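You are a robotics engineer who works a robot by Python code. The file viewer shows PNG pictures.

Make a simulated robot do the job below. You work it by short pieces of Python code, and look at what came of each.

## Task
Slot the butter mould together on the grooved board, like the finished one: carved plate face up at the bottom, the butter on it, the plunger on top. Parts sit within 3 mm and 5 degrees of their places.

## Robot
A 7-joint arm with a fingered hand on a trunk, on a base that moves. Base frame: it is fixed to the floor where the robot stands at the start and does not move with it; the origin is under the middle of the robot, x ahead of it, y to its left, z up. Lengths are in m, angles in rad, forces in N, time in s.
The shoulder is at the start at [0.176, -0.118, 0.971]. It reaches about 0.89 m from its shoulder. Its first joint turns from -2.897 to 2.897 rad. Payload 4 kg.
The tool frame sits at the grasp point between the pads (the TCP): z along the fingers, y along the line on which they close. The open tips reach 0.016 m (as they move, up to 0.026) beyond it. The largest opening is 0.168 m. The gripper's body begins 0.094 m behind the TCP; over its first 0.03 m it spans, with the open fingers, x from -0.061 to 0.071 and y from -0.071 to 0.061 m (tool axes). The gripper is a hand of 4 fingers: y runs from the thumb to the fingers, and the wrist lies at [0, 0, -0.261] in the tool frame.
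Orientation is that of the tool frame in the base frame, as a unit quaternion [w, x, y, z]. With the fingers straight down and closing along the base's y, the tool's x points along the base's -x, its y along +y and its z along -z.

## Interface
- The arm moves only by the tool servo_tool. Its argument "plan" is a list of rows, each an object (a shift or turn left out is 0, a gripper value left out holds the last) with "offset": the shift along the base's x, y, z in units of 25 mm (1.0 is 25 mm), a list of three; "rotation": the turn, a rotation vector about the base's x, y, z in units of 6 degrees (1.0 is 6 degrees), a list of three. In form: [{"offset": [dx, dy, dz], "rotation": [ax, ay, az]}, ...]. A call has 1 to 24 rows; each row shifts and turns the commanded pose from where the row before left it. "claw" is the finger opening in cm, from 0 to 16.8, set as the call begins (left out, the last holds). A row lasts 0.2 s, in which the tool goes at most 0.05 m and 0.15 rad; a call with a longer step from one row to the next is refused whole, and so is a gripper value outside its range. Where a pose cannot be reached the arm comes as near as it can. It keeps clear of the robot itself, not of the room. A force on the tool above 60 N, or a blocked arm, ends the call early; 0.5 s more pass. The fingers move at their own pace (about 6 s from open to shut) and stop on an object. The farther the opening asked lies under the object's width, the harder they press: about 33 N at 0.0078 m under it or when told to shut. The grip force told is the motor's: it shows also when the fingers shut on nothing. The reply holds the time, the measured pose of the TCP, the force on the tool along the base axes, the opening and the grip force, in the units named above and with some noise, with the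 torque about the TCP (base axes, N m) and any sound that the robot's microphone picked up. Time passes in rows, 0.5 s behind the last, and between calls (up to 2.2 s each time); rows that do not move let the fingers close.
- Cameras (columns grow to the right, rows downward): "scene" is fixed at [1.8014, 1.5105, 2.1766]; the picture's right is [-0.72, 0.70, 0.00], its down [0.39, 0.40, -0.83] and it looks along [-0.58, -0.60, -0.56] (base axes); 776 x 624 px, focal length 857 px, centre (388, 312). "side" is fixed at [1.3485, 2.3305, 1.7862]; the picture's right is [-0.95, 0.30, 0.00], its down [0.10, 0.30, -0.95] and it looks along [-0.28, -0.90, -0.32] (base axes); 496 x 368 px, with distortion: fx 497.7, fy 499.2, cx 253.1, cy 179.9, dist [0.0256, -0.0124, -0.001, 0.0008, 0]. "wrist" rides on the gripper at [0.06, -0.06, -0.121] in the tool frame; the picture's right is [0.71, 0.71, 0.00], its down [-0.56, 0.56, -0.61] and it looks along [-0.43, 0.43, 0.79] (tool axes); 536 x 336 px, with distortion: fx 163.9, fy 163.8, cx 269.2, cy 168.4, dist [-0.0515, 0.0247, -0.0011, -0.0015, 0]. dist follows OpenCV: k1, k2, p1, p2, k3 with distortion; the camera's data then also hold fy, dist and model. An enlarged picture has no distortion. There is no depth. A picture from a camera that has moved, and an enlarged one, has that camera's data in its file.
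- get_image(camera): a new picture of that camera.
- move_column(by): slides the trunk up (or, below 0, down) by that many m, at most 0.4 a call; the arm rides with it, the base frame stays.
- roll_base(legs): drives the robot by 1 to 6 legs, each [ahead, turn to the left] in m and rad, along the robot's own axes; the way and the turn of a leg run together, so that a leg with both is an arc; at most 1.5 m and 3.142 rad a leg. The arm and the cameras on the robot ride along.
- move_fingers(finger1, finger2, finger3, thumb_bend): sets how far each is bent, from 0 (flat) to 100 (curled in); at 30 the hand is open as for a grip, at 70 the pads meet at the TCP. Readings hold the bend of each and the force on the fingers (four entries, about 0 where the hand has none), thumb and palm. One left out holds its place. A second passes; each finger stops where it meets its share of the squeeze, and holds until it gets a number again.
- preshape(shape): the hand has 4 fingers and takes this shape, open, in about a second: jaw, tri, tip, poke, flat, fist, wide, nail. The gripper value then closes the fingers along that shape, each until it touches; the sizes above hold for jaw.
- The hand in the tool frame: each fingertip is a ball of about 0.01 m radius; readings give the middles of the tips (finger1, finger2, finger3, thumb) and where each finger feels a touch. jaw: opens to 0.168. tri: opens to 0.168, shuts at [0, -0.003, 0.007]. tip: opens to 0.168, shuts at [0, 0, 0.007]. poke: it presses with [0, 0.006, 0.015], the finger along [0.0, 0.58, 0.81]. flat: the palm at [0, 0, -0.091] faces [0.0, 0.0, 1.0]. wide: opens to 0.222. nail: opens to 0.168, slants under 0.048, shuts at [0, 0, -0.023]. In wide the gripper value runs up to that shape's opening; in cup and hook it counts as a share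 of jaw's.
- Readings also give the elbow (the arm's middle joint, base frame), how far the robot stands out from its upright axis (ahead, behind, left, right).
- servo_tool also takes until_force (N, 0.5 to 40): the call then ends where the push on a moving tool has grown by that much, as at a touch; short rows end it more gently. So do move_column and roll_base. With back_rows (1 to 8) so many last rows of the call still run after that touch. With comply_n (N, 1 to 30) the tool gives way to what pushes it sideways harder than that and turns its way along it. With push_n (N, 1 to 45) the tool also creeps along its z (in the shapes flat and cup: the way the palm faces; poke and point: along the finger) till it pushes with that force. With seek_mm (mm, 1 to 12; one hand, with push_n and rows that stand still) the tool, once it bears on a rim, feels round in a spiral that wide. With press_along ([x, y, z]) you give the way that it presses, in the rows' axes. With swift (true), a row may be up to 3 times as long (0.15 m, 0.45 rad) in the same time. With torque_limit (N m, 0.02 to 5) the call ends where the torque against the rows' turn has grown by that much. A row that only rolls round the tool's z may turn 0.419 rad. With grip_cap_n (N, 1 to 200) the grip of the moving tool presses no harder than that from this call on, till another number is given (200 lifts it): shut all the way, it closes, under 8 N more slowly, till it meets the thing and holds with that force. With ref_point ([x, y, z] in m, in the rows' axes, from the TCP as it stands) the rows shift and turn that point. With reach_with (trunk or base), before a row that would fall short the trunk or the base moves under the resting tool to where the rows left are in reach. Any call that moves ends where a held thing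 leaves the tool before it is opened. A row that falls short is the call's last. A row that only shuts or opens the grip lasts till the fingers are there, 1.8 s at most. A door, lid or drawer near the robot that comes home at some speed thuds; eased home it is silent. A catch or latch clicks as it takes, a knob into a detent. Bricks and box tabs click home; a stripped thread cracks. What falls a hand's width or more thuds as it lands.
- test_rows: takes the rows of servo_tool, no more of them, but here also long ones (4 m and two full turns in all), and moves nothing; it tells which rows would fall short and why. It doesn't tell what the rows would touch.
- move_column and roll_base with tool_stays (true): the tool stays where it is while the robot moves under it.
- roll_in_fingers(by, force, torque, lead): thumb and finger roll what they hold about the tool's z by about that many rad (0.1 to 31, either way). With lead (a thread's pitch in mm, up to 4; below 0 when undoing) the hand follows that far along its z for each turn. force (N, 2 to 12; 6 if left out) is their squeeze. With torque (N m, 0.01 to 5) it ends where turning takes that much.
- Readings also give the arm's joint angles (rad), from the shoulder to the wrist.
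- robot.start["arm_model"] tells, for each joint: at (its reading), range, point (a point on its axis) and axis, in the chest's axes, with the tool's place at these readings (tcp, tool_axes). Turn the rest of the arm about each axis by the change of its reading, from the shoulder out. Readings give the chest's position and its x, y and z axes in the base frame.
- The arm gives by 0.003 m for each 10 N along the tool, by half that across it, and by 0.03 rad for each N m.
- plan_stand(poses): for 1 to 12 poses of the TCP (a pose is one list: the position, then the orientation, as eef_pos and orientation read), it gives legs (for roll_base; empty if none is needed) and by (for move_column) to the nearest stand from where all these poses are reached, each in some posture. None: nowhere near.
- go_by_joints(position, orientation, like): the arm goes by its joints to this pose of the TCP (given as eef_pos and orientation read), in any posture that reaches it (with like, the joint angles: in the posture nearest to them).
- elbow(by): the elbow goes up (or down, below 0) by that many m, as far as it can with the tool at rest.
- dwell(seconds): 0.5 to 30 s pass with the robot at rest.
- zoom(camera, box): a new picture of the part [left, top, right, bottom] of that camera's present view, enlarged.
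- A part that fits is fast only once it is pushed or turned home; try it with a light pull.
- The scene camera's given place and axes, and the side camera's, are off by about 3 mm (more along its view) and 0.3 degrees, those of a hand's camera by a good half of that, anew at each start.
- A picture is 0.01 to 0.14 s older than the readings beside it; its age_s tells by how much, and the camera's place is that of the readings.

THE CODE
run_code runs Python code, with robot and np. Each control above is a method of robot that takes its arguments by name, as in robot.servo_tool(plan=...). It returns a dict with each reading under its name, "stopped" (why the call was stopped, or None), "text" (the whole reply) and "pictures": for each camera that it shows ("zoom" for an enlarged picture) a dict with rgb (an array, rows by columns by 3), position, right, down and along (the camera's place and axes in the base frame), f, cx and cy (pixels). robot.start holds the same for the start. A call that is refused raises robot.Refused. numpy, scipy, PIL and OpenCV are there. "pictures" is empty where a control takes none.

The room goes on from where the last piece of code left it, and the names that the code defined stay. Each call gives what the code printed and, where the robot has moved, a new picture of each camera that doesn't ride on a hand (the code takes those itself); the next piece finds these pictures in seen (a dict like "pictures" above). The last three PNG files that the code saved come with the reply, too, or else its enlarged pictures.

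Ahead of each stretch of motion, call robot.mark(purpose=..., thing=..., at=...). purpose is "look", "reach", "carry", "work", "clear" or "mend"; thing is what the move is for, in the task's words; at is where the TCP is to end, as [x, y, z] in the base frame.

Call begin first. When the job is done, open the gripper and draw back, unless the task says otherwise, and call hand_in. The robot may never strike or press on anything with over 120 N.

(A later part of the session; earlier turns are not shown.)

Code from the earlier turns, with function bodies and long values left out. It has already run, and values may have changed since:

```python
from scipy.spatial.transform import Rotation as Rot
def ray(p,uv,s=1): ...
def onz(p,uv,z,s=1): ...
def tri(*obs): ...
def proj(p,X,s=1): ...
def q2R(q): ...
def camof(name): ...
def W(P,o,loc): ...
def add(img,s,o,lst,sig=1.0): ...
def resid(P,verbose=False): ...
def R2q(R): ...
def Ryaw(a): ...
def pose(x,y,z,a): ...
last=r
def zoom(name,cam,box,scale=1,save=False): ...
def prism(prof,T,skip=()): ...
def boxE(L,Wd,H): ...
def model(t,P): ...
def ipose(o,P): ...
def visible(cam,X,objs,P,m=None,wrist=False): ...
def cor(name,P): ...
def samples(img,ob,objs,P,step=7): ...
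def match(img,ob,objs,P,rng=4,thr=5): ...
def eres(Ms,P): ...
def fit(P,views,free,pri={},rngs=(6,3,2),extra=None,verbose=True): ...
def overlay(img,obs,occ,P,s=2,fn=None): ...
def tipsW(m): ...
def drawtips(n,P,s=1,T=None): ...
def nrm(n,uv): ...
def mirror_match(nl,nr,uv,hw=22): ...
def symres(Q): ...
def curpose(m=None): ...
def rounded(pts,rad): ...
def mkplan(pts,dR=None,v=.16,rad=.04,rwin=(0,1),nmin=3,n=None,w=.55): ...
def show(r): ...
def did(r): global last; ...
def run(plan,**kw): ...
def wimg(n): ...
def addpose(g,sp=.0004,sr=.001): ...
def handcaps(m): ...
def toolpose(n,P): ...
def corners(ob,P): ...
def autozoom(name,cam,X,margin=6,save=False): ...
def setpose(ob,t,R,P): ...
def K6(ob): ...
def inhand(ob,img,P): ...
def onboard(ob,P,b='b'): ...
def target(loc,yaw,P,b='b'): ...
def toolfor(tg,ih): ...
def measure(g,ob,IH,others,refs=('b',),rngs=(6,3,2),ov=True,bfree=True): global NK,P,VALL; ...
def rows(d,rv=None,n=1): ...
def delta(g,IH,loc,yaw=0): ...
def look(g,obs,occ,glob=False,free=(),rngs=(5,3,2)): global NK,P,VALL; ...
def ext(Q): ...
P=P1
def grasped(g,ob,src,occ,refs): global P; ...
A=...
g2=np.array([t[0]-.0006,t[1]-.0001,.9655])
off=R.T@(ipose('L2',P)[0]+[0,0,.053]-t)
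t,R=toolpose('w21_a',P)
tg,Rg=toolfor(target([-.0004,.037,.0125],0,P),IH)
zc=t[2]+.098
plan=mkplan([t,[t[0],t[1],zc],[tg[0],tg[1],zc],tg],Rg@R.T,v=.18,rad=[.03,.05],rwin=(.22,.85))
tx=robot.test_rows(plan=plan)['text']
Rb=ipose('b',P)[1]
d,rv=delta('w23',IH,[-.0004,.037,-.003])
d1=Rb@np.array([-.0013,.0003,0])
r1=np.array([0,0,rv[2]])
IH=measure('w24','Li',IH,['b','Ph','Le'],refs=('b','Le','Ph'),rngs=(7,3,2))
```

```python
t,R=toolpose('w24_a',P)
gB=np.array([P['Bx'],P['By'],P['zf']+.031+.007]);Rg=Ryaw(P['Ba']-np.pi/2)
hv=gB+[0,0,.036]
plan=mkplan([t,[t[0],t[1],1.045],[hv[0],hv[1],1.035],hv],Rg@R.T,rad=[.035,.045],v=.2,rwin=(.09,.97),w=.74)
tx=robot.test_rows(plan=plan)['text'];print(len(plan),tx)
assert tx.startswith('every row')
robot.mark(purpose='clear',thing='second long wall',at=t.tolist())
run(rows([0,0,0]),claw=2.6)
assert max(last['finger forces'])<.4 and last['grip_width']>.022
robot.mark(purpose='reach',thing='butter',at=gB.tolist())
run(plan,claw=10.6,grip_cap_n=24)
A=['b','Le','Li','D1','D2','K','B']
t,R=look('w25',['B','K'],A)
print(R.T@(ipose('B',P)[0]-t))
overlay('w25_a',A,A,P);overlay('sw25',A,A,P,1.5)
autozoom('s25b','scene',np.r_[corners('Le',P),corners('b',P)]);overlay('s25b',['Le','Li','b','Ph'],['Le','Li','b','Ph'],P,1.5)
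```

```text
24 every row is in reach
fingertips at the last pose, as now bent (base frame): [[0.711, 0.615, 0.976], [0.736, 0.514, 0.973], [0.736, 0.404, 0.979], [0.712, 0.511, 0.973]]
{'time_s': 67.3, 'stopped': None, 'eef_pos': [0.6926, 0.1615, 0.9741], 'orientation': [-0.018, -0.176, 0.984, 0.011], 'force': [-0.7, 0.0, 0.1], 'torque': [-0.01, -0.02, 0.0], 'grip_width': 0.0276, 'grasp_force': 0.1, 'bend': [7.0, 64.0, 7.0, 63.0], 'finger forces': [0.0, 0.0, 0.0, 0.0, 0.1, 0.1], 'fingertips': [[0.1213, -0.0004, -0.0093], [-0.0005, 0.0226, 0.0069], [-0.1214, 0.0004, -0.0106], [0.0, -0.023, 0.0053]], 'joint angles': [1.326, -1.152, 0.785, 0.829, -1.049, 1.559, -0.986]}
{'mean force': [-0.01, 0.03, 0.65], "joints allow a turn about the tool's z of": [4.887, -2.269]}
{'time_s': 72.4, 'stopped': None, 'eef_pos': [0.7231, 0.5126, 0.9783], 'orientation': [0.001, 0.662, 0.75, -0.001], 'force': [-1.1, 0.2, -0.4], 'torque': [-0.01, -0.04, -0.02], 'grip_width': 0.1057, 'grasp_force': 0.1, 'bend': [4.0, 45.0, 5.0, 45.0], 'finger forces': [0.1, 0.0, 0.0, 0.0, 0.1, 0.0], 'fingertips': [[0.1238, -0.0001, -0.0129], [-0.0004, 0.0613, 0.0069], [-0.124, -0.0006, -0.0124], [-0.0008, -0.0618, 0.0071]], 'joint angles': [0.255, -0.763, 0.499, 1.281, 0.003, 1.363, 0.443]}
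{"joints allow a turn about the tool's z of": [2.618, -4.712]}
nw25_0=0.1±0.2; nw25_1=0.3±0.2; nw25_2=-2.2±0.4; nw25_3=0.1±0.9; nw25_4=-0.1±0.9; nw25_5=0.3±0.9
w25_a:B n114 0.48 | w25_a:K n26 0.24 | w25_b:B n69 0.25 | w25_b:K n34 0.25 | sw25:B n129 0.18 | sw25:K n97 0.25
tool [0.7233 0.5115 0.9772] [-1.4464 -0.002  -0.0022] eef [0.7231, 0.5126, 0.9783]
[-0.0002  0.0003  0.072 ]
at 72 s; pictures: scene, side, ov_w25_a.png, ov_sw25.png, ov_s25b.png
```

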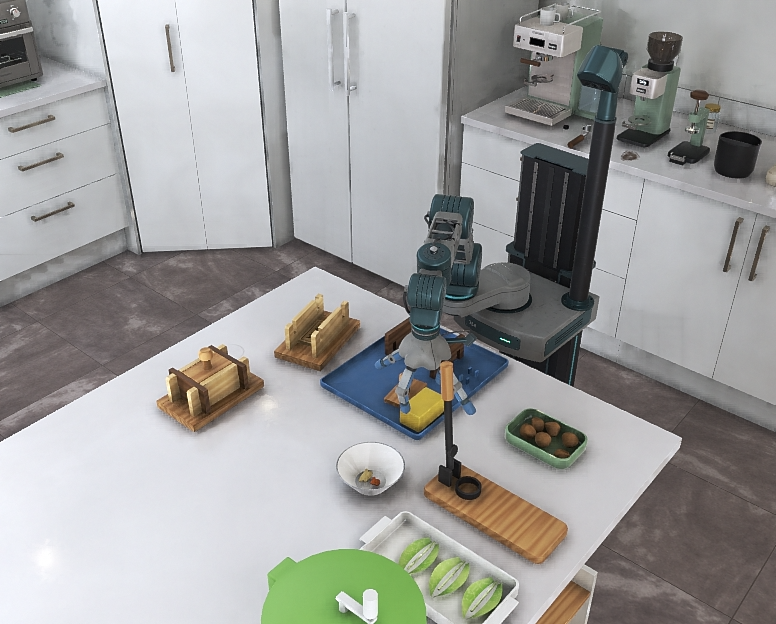

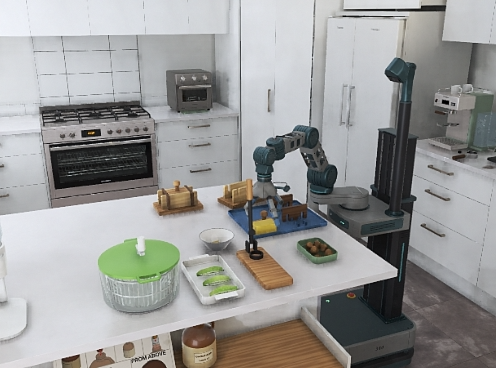

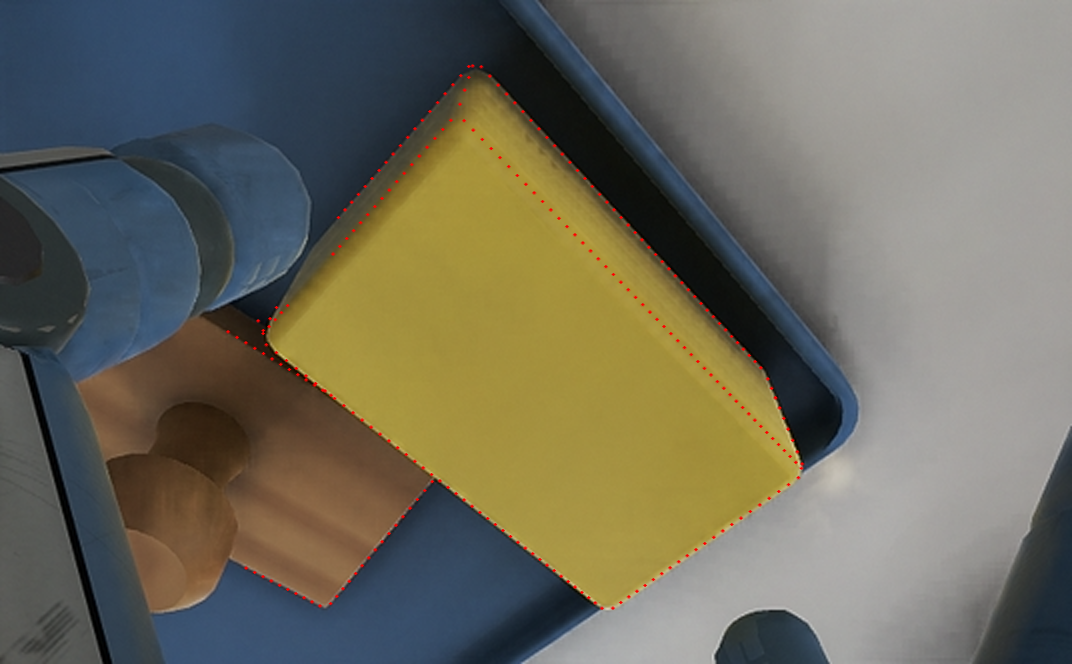

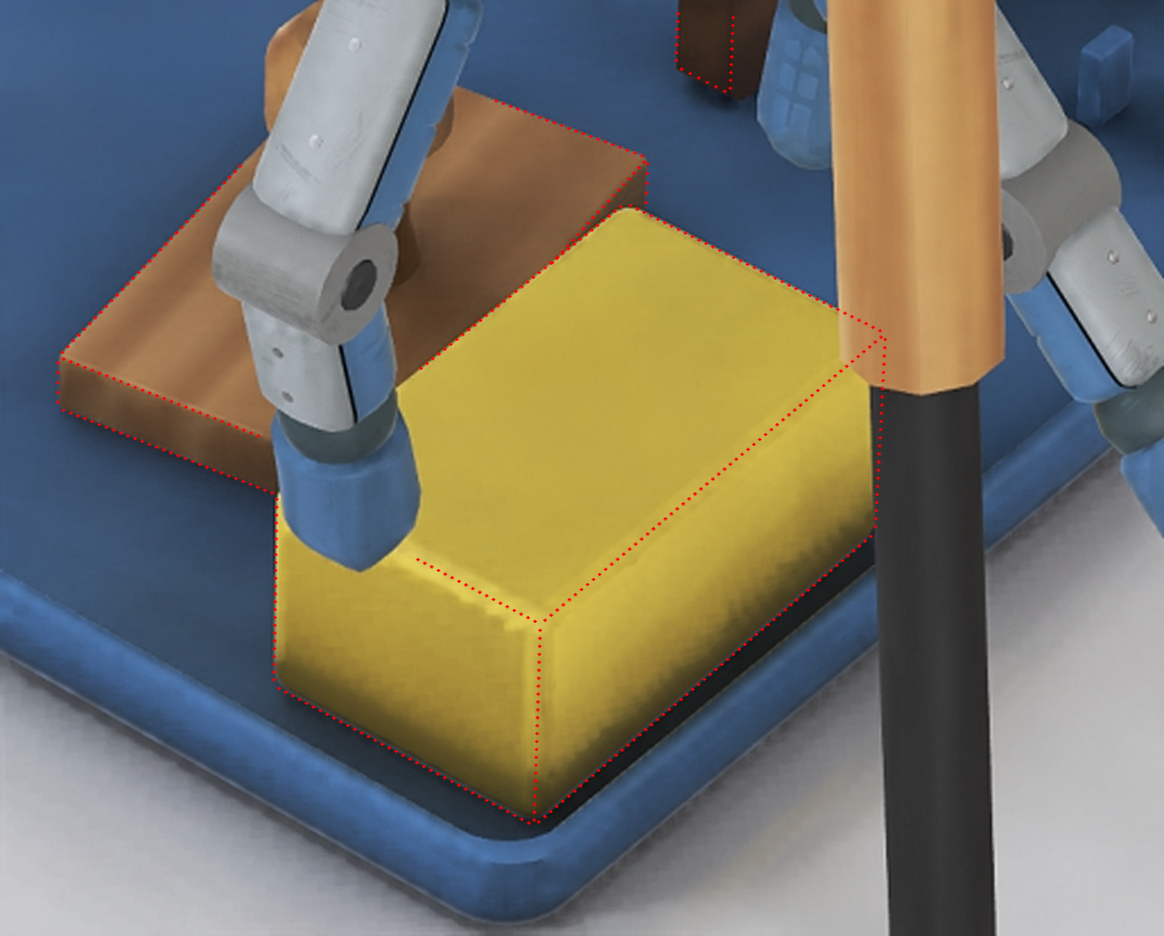

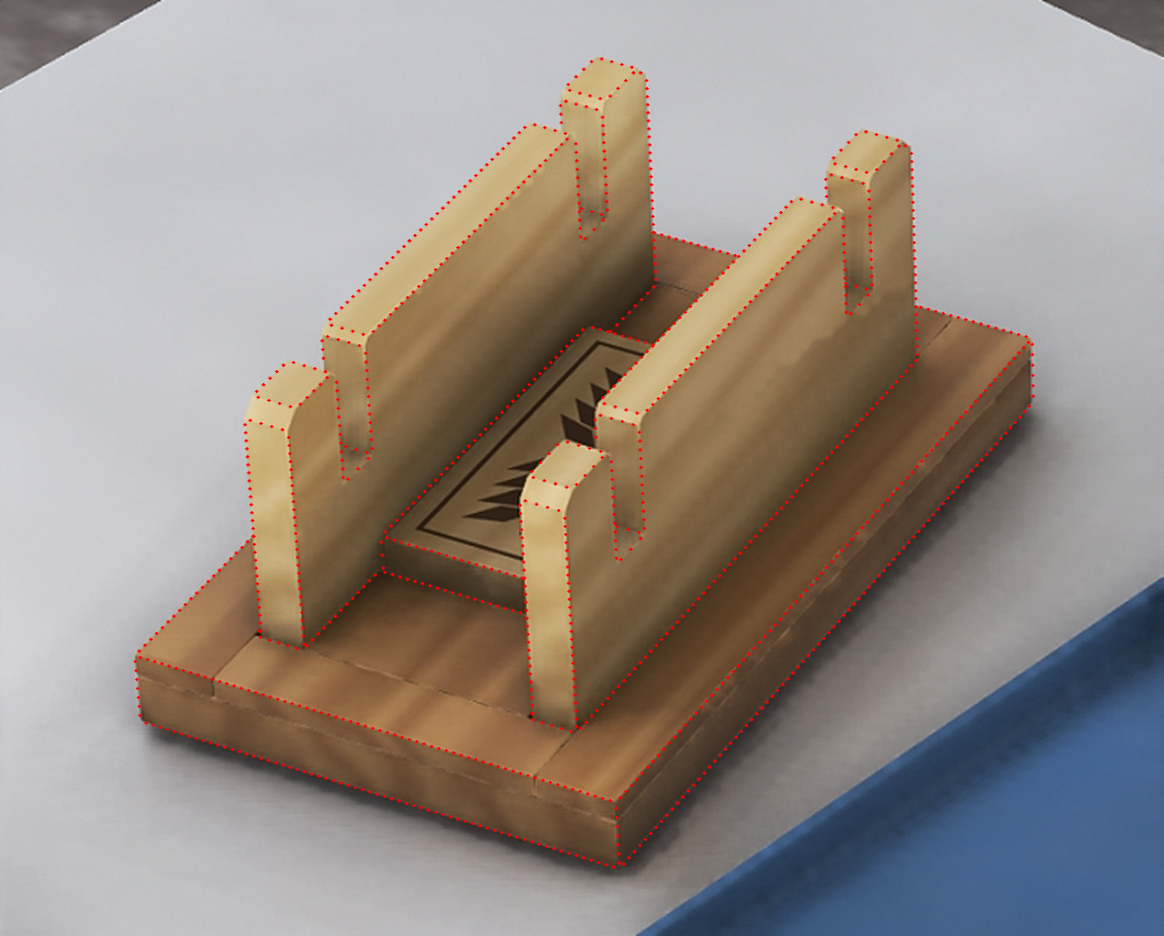

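```python
t,R=toolpose('w25_a',P);t=t+[0,0,.0015]
run(mkplan([t,[t[0]+.0002,t[1],gB[2]]],None,v=.08))
did(robot.move_fingers(finger2=49.0,thumb_bend=49.0))
IH=grasped('w26','Ba_','B',['K'],['K'])
overlay('w26_a',['Ba_','K'],['Ba_','K'],P);overlay('sw26',['Ba_','K'],['Ba_','K'],P,1.5)
```

```text
{'time_s': 73.4, 'stopped': None, 'eef_pos': [0.7252, 0.5128, 0.9428], 'orientation': [0.001, 0.662, 0.75, -0.001], 'force': [-0.6, 0.5, -0.5], 'torque': [0.05, -0.02, -0.03], 'grip_width': 0.1057, 'grasp_force': 0.0, 'bend': [4.0, 45.0, 5.0, 45.0], 'finger forces': [0.0, 0.0, 0.0, 0.0, 0.1, 0.0], 'fingertips': [[0.1238, -0.0001, -0.0129], [-0.0004, 0.0613, 0.0069], [-0.124, -0.0006, -0.0124], [-0.0008, -0.0618, 0.0071]], 'joint angles': [0.274, -0.785, 0.534, 1.354, 0.003, 1.255, 0.45]}
{"joints allow a turn about the tool's z of": [2.618, -3.491]}
{'time_s': 74.5, 'stopped': None, 'eef_pos': [0.725, 0.5126, 0.9427], 'orientation': [0.0, 0.662, 0.75, -0.002], 'force': [-0.6, 0.5, 0.2], 'torque': [-0.04, -0.01, 0.0], 'grip_width': 0.1212, 'grasp_force': 7.8, 'bend': [4.0, 48.0, 5.0, 49.0], 'finger forces': [0.1, 7.8, 0.1, 0.0, 8.2, 0.0], 'fingertips': [[0.1238, -0.0001, -0.0129], [-0.0001, 0.0567, 0.0061], [-0.124, -0.0006, -0.0124], [-0.0001, -0.0536, 0.0074]], 'joint angles': [0.274, -0.785, 0.534, 1.354, 0.0, 1.257, 0.45]}
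{'mean force': [-0.33, -0.06, 0.02], 'touch': [None, [-0.0003, 0.0492, 0.0071], None, [0.0002, -0.0457, 0.0072]]}
nw26_0=-0.1±0.2; nw26_1=-0.1±0.2; nw26_2=-0.4±0.3; nw26_3=0.1±0.9; nw26_4=0.2±0.9; nw26_5=-0.2±0.9; Ba_x=725.4±0.2; Ba_y=511.7±0.2; Ba_z=905.6±0.2; Ba_a=119.3±2.9; Ba_p=-0.2±3.9; Ba_r=4.6±7.2
w26_a:Ba_ n104 0.26 | w26_a:K n18 0.23 | w26_b:Ba_ n54 0.08 | w26_b:K n26 0.23 | sw26:Ba_ n128 0.10 | sw26:K n71 0.25
tool [0.7237 0.5121 0.942 ] [-1.4471 -0.0023 -0.0018] eef [0.725, 0.5126, 0.9427]
in hand [-0.0006  0.0016  0.0365] [ 1.5664 -0.002   0.007 ]
at 75 s; pictures: scene, side, ov_w26_a.png, ov_sw26.png
```

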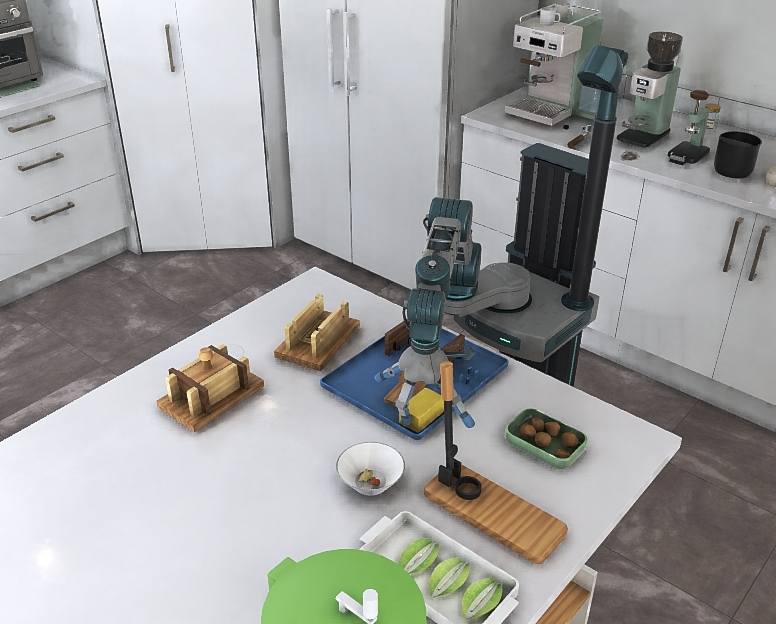

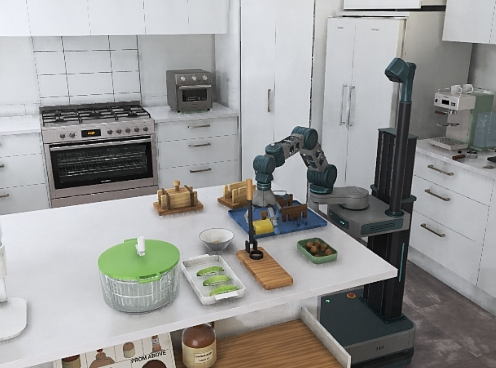

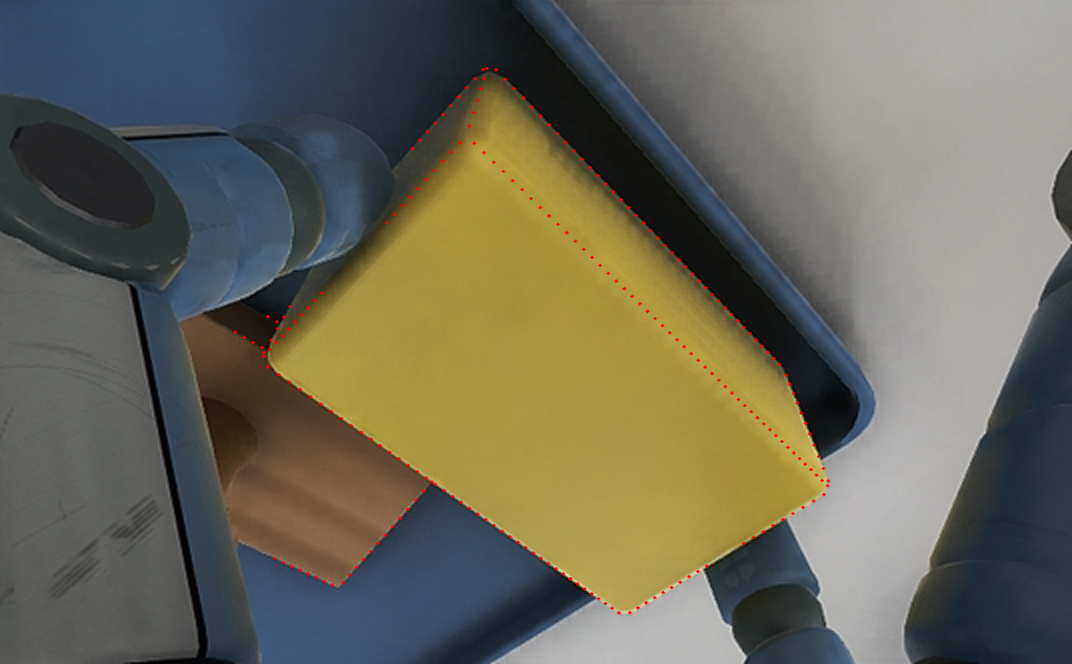

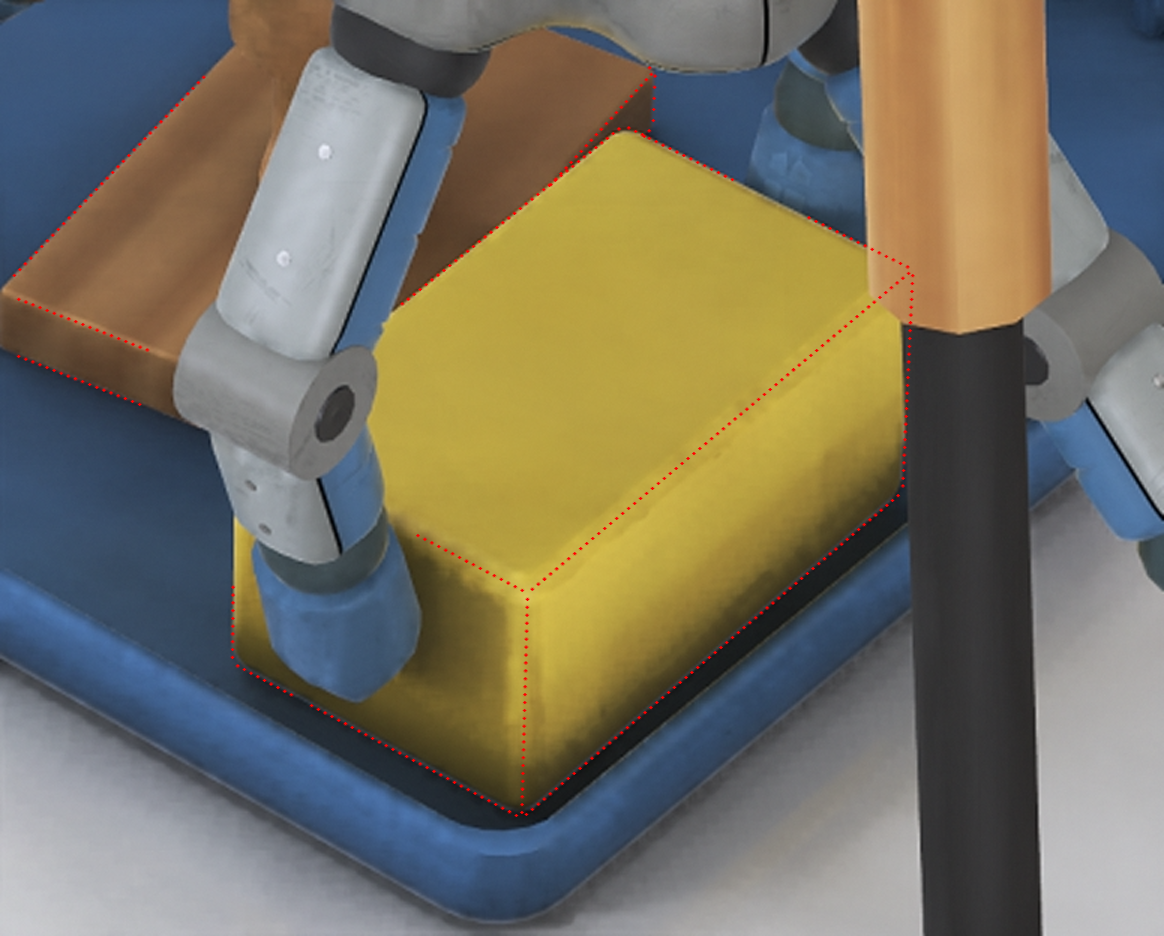

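```python
t,R=toolpose('w26_a',P)
tg,Rg=toolfor(target([-.0005,0,.074],0,P),IH)
zc=tg[2]+.016
plan=mkplan([t,[t[0],t[1],zc],[tg[0],tg[1],zc],tg],Rg@R.T,v=.17,rad=[.045,.03],rwin=(.2,.85))
tx=robot.test_rows(plan=plan)['text'];print(len(plan),tx)
assert tx.startswith('every row')
robot.mark(purpose='carry',thing='butter',at=(tg-[0,0,.064]).tolist())
run(plan)
IH=measure('w27','Bb',IH,['b','Ph','Le','Li'],refs=('b','Le','Li'),rngs=(9,4,2));print(IH[0]);onboard('Le',P);onboard('Li',P)
```

```text
19 every row is in reach
fingertips at the last pose, as now bent (base frame): [[0.659, 0.244, 1.047], [0.755, 0.148, 1.027], [0.745, 0.012, 1.047], [0.652, 0.11, 1.027]]
{'time_s': 78.7, 'stopped': None, 'eef_pos': [0.7011, 0.1279, 1.0352], 'orientation': [0.0, 0.571, 0.821, -0.001], 'force': [-0.4, 0.4, -2.3], 'torque': [-0.03, -0.02, -0.02], 'grip_width': 0.121, 'grasp_force': 8.1, 'bend': [4.0, 47.0, 5.0, 49.0], 'finger forces': [0.0, 8.3, 0.1, 0.0, 8.2, 0.0], 'fingertips': [[0.1238, -0.0001, -0.0129], [-0.0001, 0.0567, 0.0061], [-0.124, -0.0006, -0.0124], [0.0004, -0.0529, 0.0056]], 'joint angles': [0.749, -0.508, 0.271, 1.421, 0.019, 1.452, -0.55]}
{'touch': [None, [0.0001, 0.0509, 0.007], None, [-0.0001, -0.0459, 0.0057]], "joints allow a turn about the tool's z of": [3.84, -3.665]}
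Bbx=703.9±0.3; Bby=127.8±0.3; Bbz=997.7±0.2; Bba=354.7±4.3; Bbp=-4.0±4.9; Bbr=14.9±7.1; nw27_0=0.1±0.4; nw27_1=0.5±0.5; nw27_2=-0.7±0.3; nw27_3=4.3±2.2; nw27_4=2.0±1.6; nw27_5=1.0±1.2; bx=704.2±0.1; by=128.1±0.1; ba=355.2±1.3; Lex=716.4±0.2; Ley=93.6±0.3; Lea=354.1±3.3; Lix=690.8±0.1; Liy=162.9±0.1; Lia=355.2±1.2
w27_a:Bb n122 0.27 | w27_a:b n85 0.41 | w27_a:Le n4 0.27 | w27_a:Li n110 0.25 | w27_b:Bb n66 0.30 | w27_b:b n115 0.22 | w27_b:Le n3 0.34 | w27_b:Li n120 0.24 | sw27:Bb n94 0.44 | sw27:b n274 0.14 | sw27:Le n84 0.24 | sw27:Li n174 0.27 | dw27:Bb n48 0.39 | dw27:b n132 0.24 | dw27:Le n67 0.24 | dw27:Li n119 0.26
Bb on board (mm, from its top): [-0.45 -0.22 75.26] yaw,pitch,roll (mrad): [-0.4 -4.  14.9]
tool [0.7014 0.1276 1.0349] [-1.2157  0.0019  0.0007]
[-0.0007  0.0024  0.0371]
Le on board (mm, from its top): [ -0.58 -36.66  -5.53] yaw,pitch,roll (mrad): [-1.1 -0.1 -0.6]
Li on board (mm, from its top): [-0.5  37.23 -5.68] yaw,pitch,roll (mrad): [ 0.  -2.   4.5]
at 79 s; pictures: scene, side, ov_w27_a.png, ov_sw27.png
```

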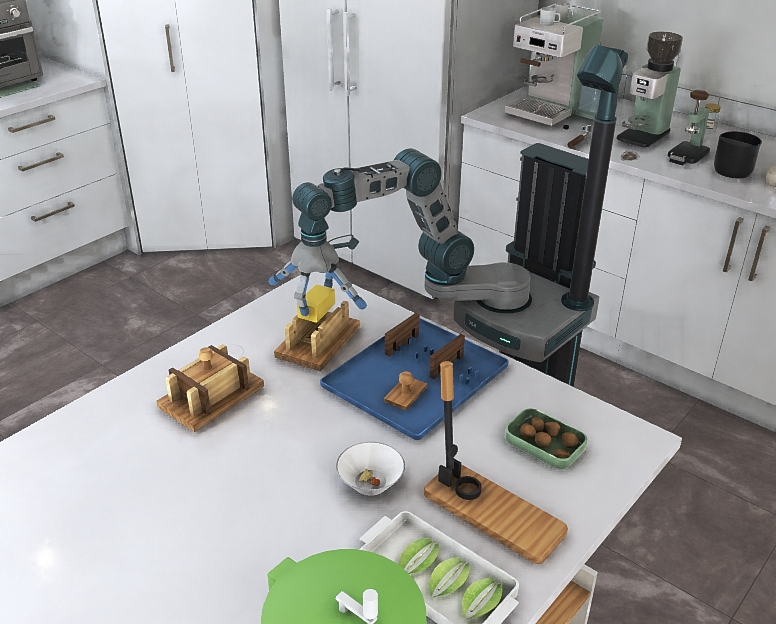

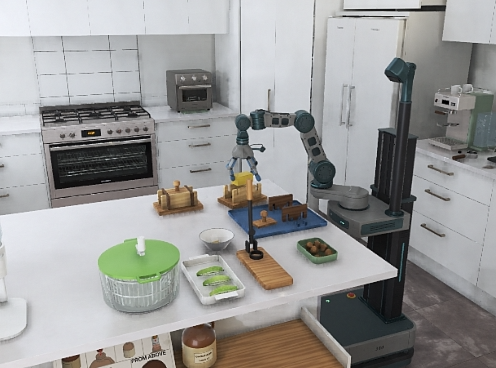

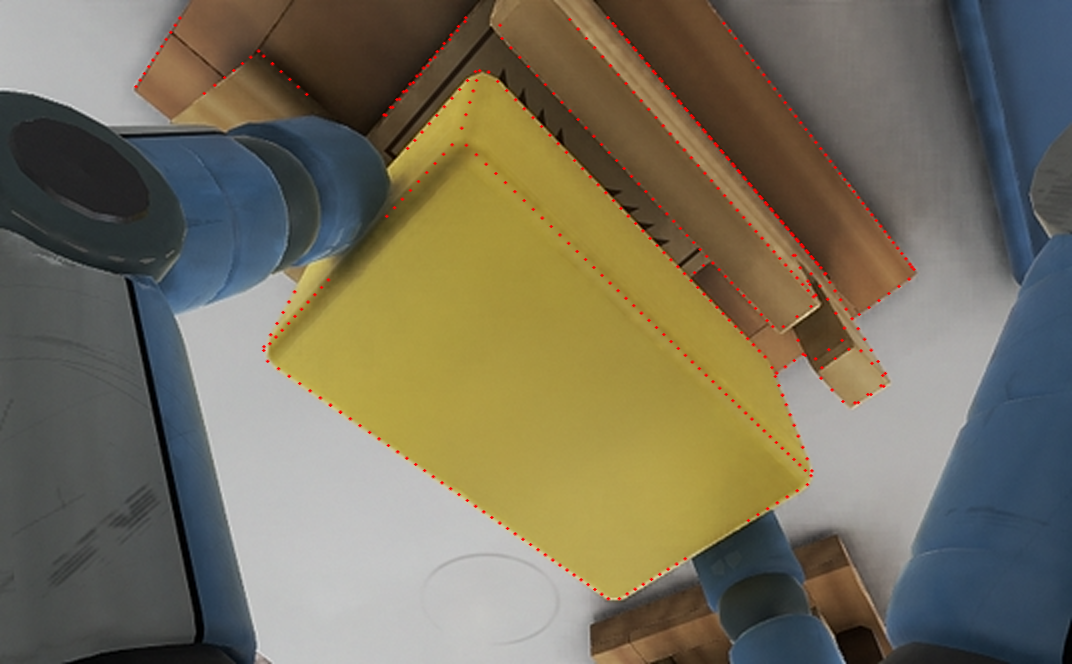

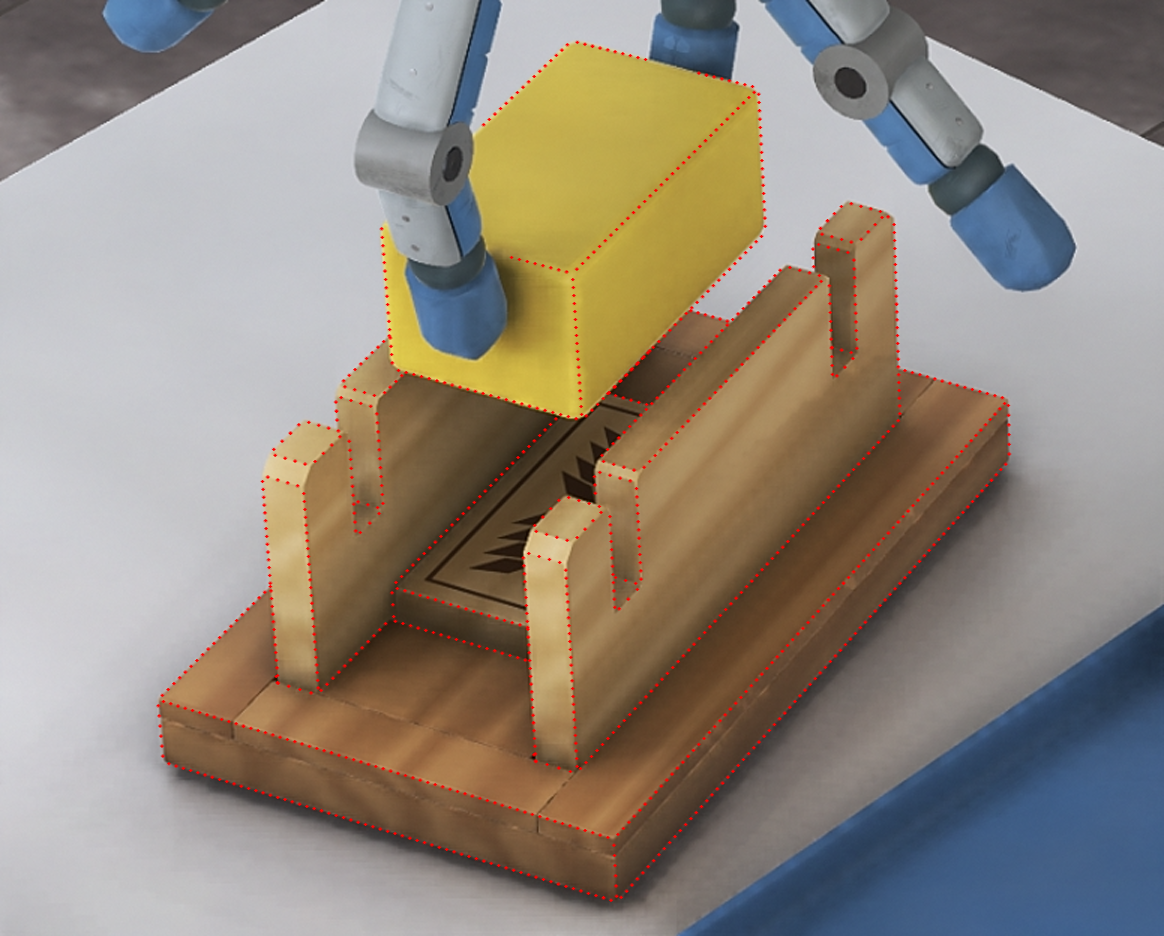

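```python
run(rows([0,0,-.061],None,12)+rows([0,0,-.007],None,4),until_force=3.5)
IH=measure('w28','Bc',IH,['b','Ph','Le','Li'],refs=('b','Le','Li'),rngs=(7,4,2));print(IH[0]);onboard('Le',P);onboard('Li',P)
```

```text
{'time_s': 82.6, 'stopped': "stopped in row 16: the force on the tool changed by as much as was asked; the commanded pose now lies on the row's line, as far along as the tool got", 'eef_pos': [0.7016, 0.1269, 0.9688], 'orientation': [0.001, 0.571, 0.821, -0.001], 'force': [-0.1, -0.4, -1.0], 'torque': [0.02, -0.06, 0.0], 'grip_width': 0.1209, 'grasp_force': 8.1, 'bend': [4.0, 47.0, 5.0, 49.0], 'finger forces': [0.0, 8.4, 0.0, 0.0, 8.6, 0.0], 'fingertips': [[0.1238, -0.0001, -0.0129], [-0.0001, 0.0567, 0.0061], [-0.124, -0.0006, -0.0124], [-0.0005, -0.0518, 0.0056]], 'joint angles': [0.808, -0.585, 0.316, 1.587, 0.005, 1.237, -0.517]}
{'touch': [None, [0.0003, 0.0507, 0.0074], None, [-0.0001, -0.0452, 0.0065]], "joints allow a turn about the tool's z of": [3.665, -2.443], 'stopped in row 16': "the force on the tool changed by as much as was asked; the commanded pose now lies on the row's line, as far along as the tool got"}
Bcx=705.2±0.3; Bcy=127.1±0.4; Bcz=932.5±0.3; Bca=353.9±4.7; Bcp=0.4±7.3; Bcr=-33.8±7.4; nw28_0=0.0±0.2; nw28_1=-0.3±0.2; nw28_2=-0.6±0.2; nw28_3=1.0±1.4; nw28_4=0.0±1.2; nw28_5=1.2±1.2; bx=704.1±0.1; by=128.1±0.1; ba=354.9±1.2; Lex=716.5±0.2; Ley=93.6±0.1; Lea=354.9±2.0; Lix=690.9±0.1; Liy=163.1±0.1; Lia=355.1±1.2
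w28_a:Bc n90 0.22 | w28_a:b n98 0.41 | w28_a:Le n72 0.19 | w28_a:Li n118 0.27 | w28_b:Bc n61 0.18 | w28_b:b n109 0.24 | w28_b:Le n34 0.21 | w28_b:Li n106 0.30 | sw28:Bc n63 0.62 | sw28:b n300 0.16 | sw28:Le n115 0.24 | sw28:Li n171 0.25 | dw28:Bc n17 0.63 | dw28:b n135 0.21 | dw28:Le n87 0.24 | dw28:Li n95 0.22
Bc on board (mm, from its top): [ 0.65 -1.27 10.03] yaw,pitch,roll (mrad): [ -1.    0.4 -33.8]
tool [0.7019 0.1281 0.9692] [-1.2159 -0.0017 -0.0007]
[-0.002   0.0027  0.0367]
Le on board (mm, from its top): [ -0.34 -36.6   -5.53] yaw,pitch,roll (mrad): [-0.  -0.1 -0.6]
Li on board (mm, from its top): [-0.25 37.38 -5.68] yaw,pitch,roll (mrad): [ 0.2 -2.   4.5]
at 83 s; pictures: scene, side, ov_w28_a.png, ov_sw28.png
```

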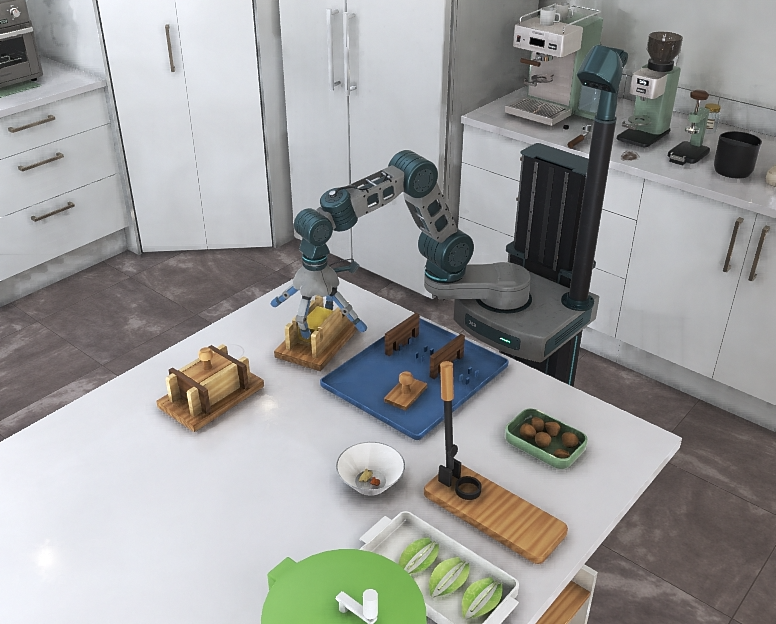

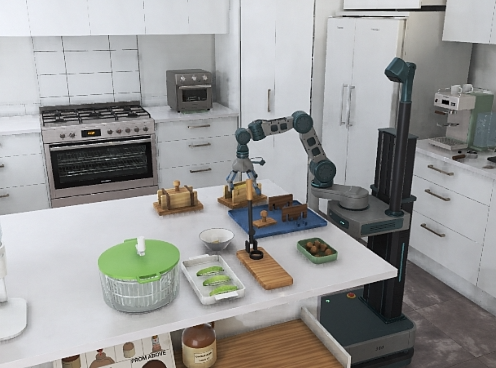

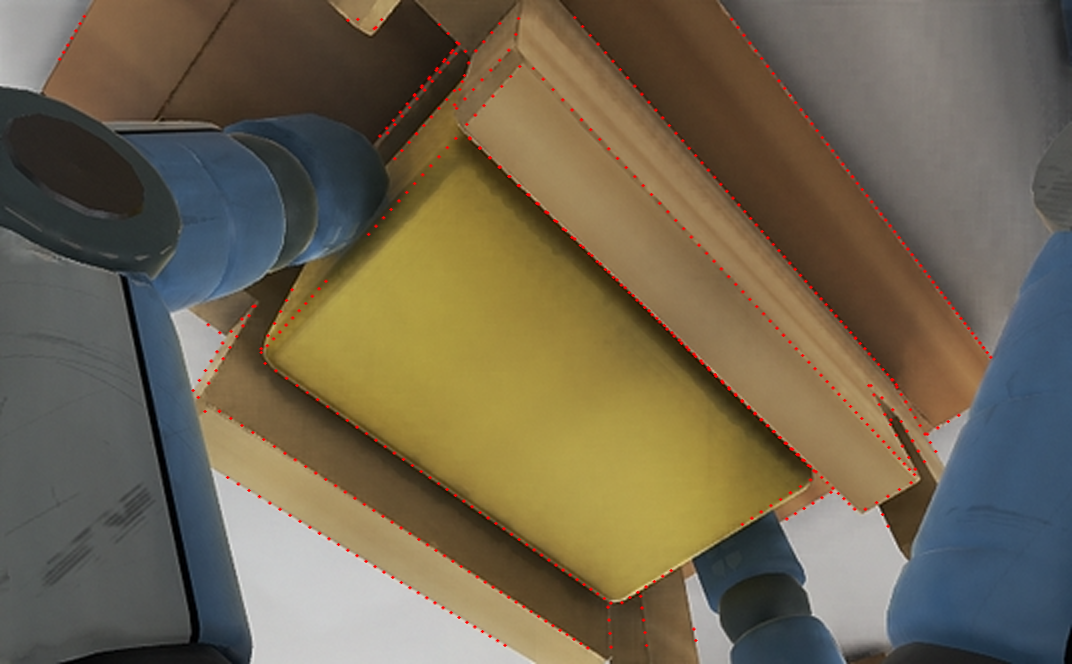

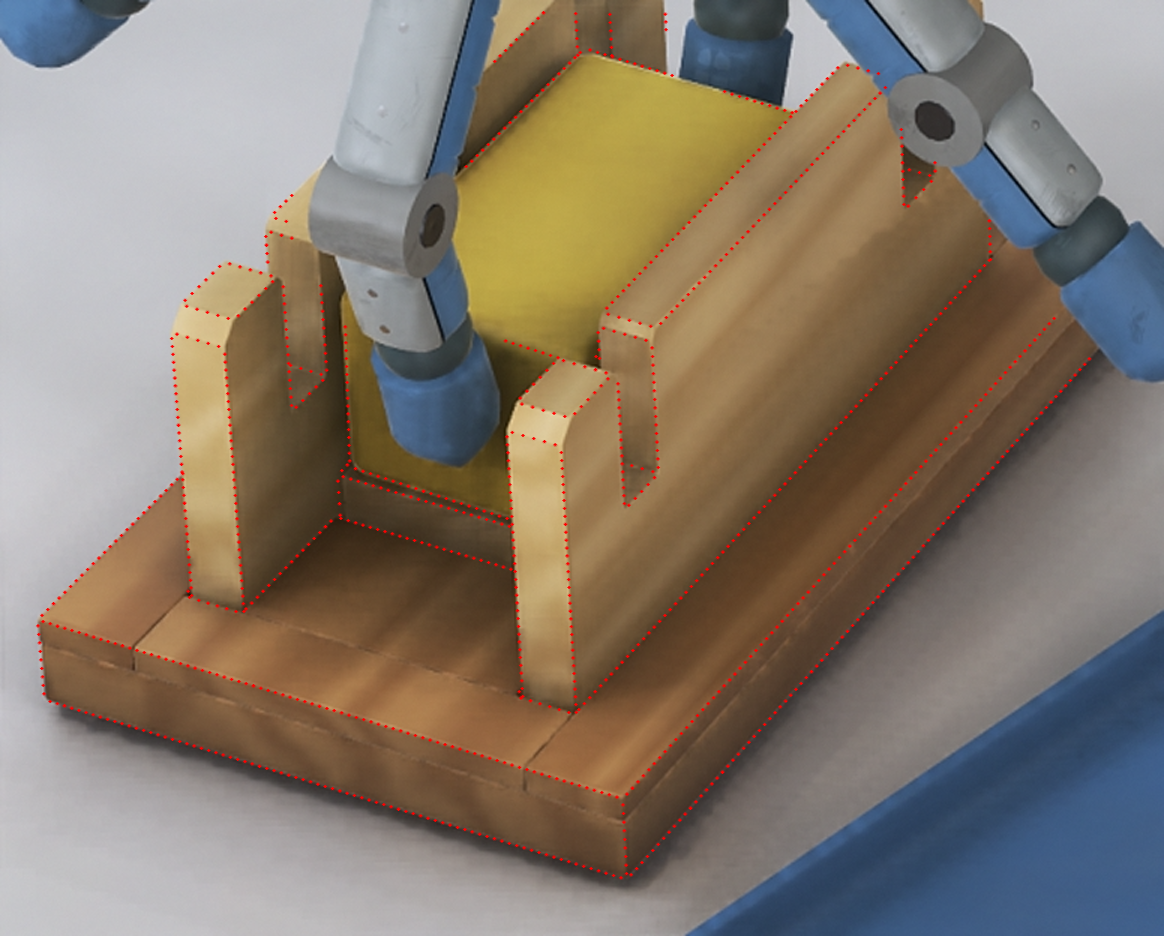

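```python
t,R=toolpose('w28_a',P)
Ry=lambda a:Rot.from_rotvec([0,a,0]).as_matrix()
def dgrasp(o,tilt):
    Rg=Ryaw(P[o+'a']-np.pi/2)@Ry(tilt)
    return np.array([P[o+'x'],P[o+'y'],P['zf']+.0535])-Rg@np.array([0,0,.007]),Rg
gD,Rg=dgrasp('D1',.09)
hv=gD+[0,0,.032]
plan=mkplan([t,[t[0],t[1],1.04],[hv[0],hv[1],1.04],hv],Rg@R.T,rad=[.025,.035],v=.18,rwin=(.2,.9))
tx=robot.test_rows(plan=plan)['text'];print(len(plan),tx)
assert tx.startswith('every row')
robot.mark(purpose='clear',thing='butter',at=t.tolist())
did(robot.move_fingers(finger2=44.5,thumb_bend=45.5))
assert max(last['finger forces'])<.4
robot.mark(purpose='reach',thing='first end wall',at=gD.tolist())
run(plan,claw=13.3)
A=['b','Le','Li','D1','D2','K','Bc']
t,R=look('w29',['D1','D2'],A)
print(t-gD)
overlay('w29_a',A,A,P);overlay('sw29',A,A,P,1.5)
autozoom('s29b','scene',np.r_[corners('Le',P),corners('b',P)]);overlay('s29b',['Le','Li','b','Ph','Bc'],['Le','Li','b','Ph','Bc'],P,1.5)
```

```text
12 every row is in reach
fingertips at the last pose, as now bent (base frame): [[0.552, 0.408, 1.022], [0.621, 0.292, 0.991], [0.577, 0.162, 0.999], [0.513, 0.281, 0.992]]
{'time_s': 83.7, 'stopped': None, 'eef_pos': [0.7007, 0.1278, 0.9682], 'orientation': [0.0, 0.571, 0.821, -0.001], 'force': [0.2, -0.7, -0.2], 'torque': [0.01, 0.02, 0.0], 'grip_width': 0.1248, 'grasp_force': 0.0, 'bend': [4.0, 44.0, 5.0, 45.0], 'finger forces': [0.0, 0.0, 0.1, 0.0, 0.0, 0.0], 'fingertips': [[0.1238, -0.0001, -0.0129], [0.0, 0.0656, 0.0071], [-0.124, -0.0006, -0.0124], [-0.0001, -0.0615, 0.0068]], 'joint angles': [0.806, -0.585, 0.319, 1.587, 0.007, 1.237, -0.518]}
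{'mean force': [-0.19, -0.22, -0.06]}
{'time_s': 86.6, 'stopped': None, 'eef_pos': [0.5641, 0.2853, 0.9987], 'orientation': [-0.03, 0.67, 0.741, 0.028], 'force': [0.4, -0.2, -0.6], 'torque': [-0.01, 0.01, -0.02], 'grip_width': 0.1326, 'grasp_force': 0.1, 'bend': [4.0, 38.0, 5.0, 39.0], 'finger forces': [0.0, 0.0, 0.0, 0.0, 0.1, 0.1], 'fingertips': [[0.1238, -0.0001, -0.0129], [0.0002, 0.0763, 0.0073], [-0.124, -0.0006, -0.0124], [-0.0001, -0.0752, 0.0058]], 'joint angles': [0.648, -0.717, -0.265, 2.161, -0.251, 1.234, 0.272]}
{"joints allow a turn about the tool's z of": [3.142, -3.316]}
nw29_0=-0.0±0.2; nw29_1=1.2±0.2; nw29_2=-0.2±0.2; nw29_3=0.4±1.0; nw29_4=0.2±0.9; nw29_5=0.6±1.0
w29_a:D1 n116 0.19 | w29_b:D2 n82 0.25 | sw29:D1 n225 0.17 | sw29:D2 n47 0.18
tool [0.5646 0.2854 0.9979] [-1.4691  0.0847  0.0005] eef [0.5641, 0.2853, 0.9987]
[ 0.0002 -0.0007  0.0323]
at 87 s; pictures: scene, side, ov_w29_a.png, ov_sw29.png, ov_s29b.png
```

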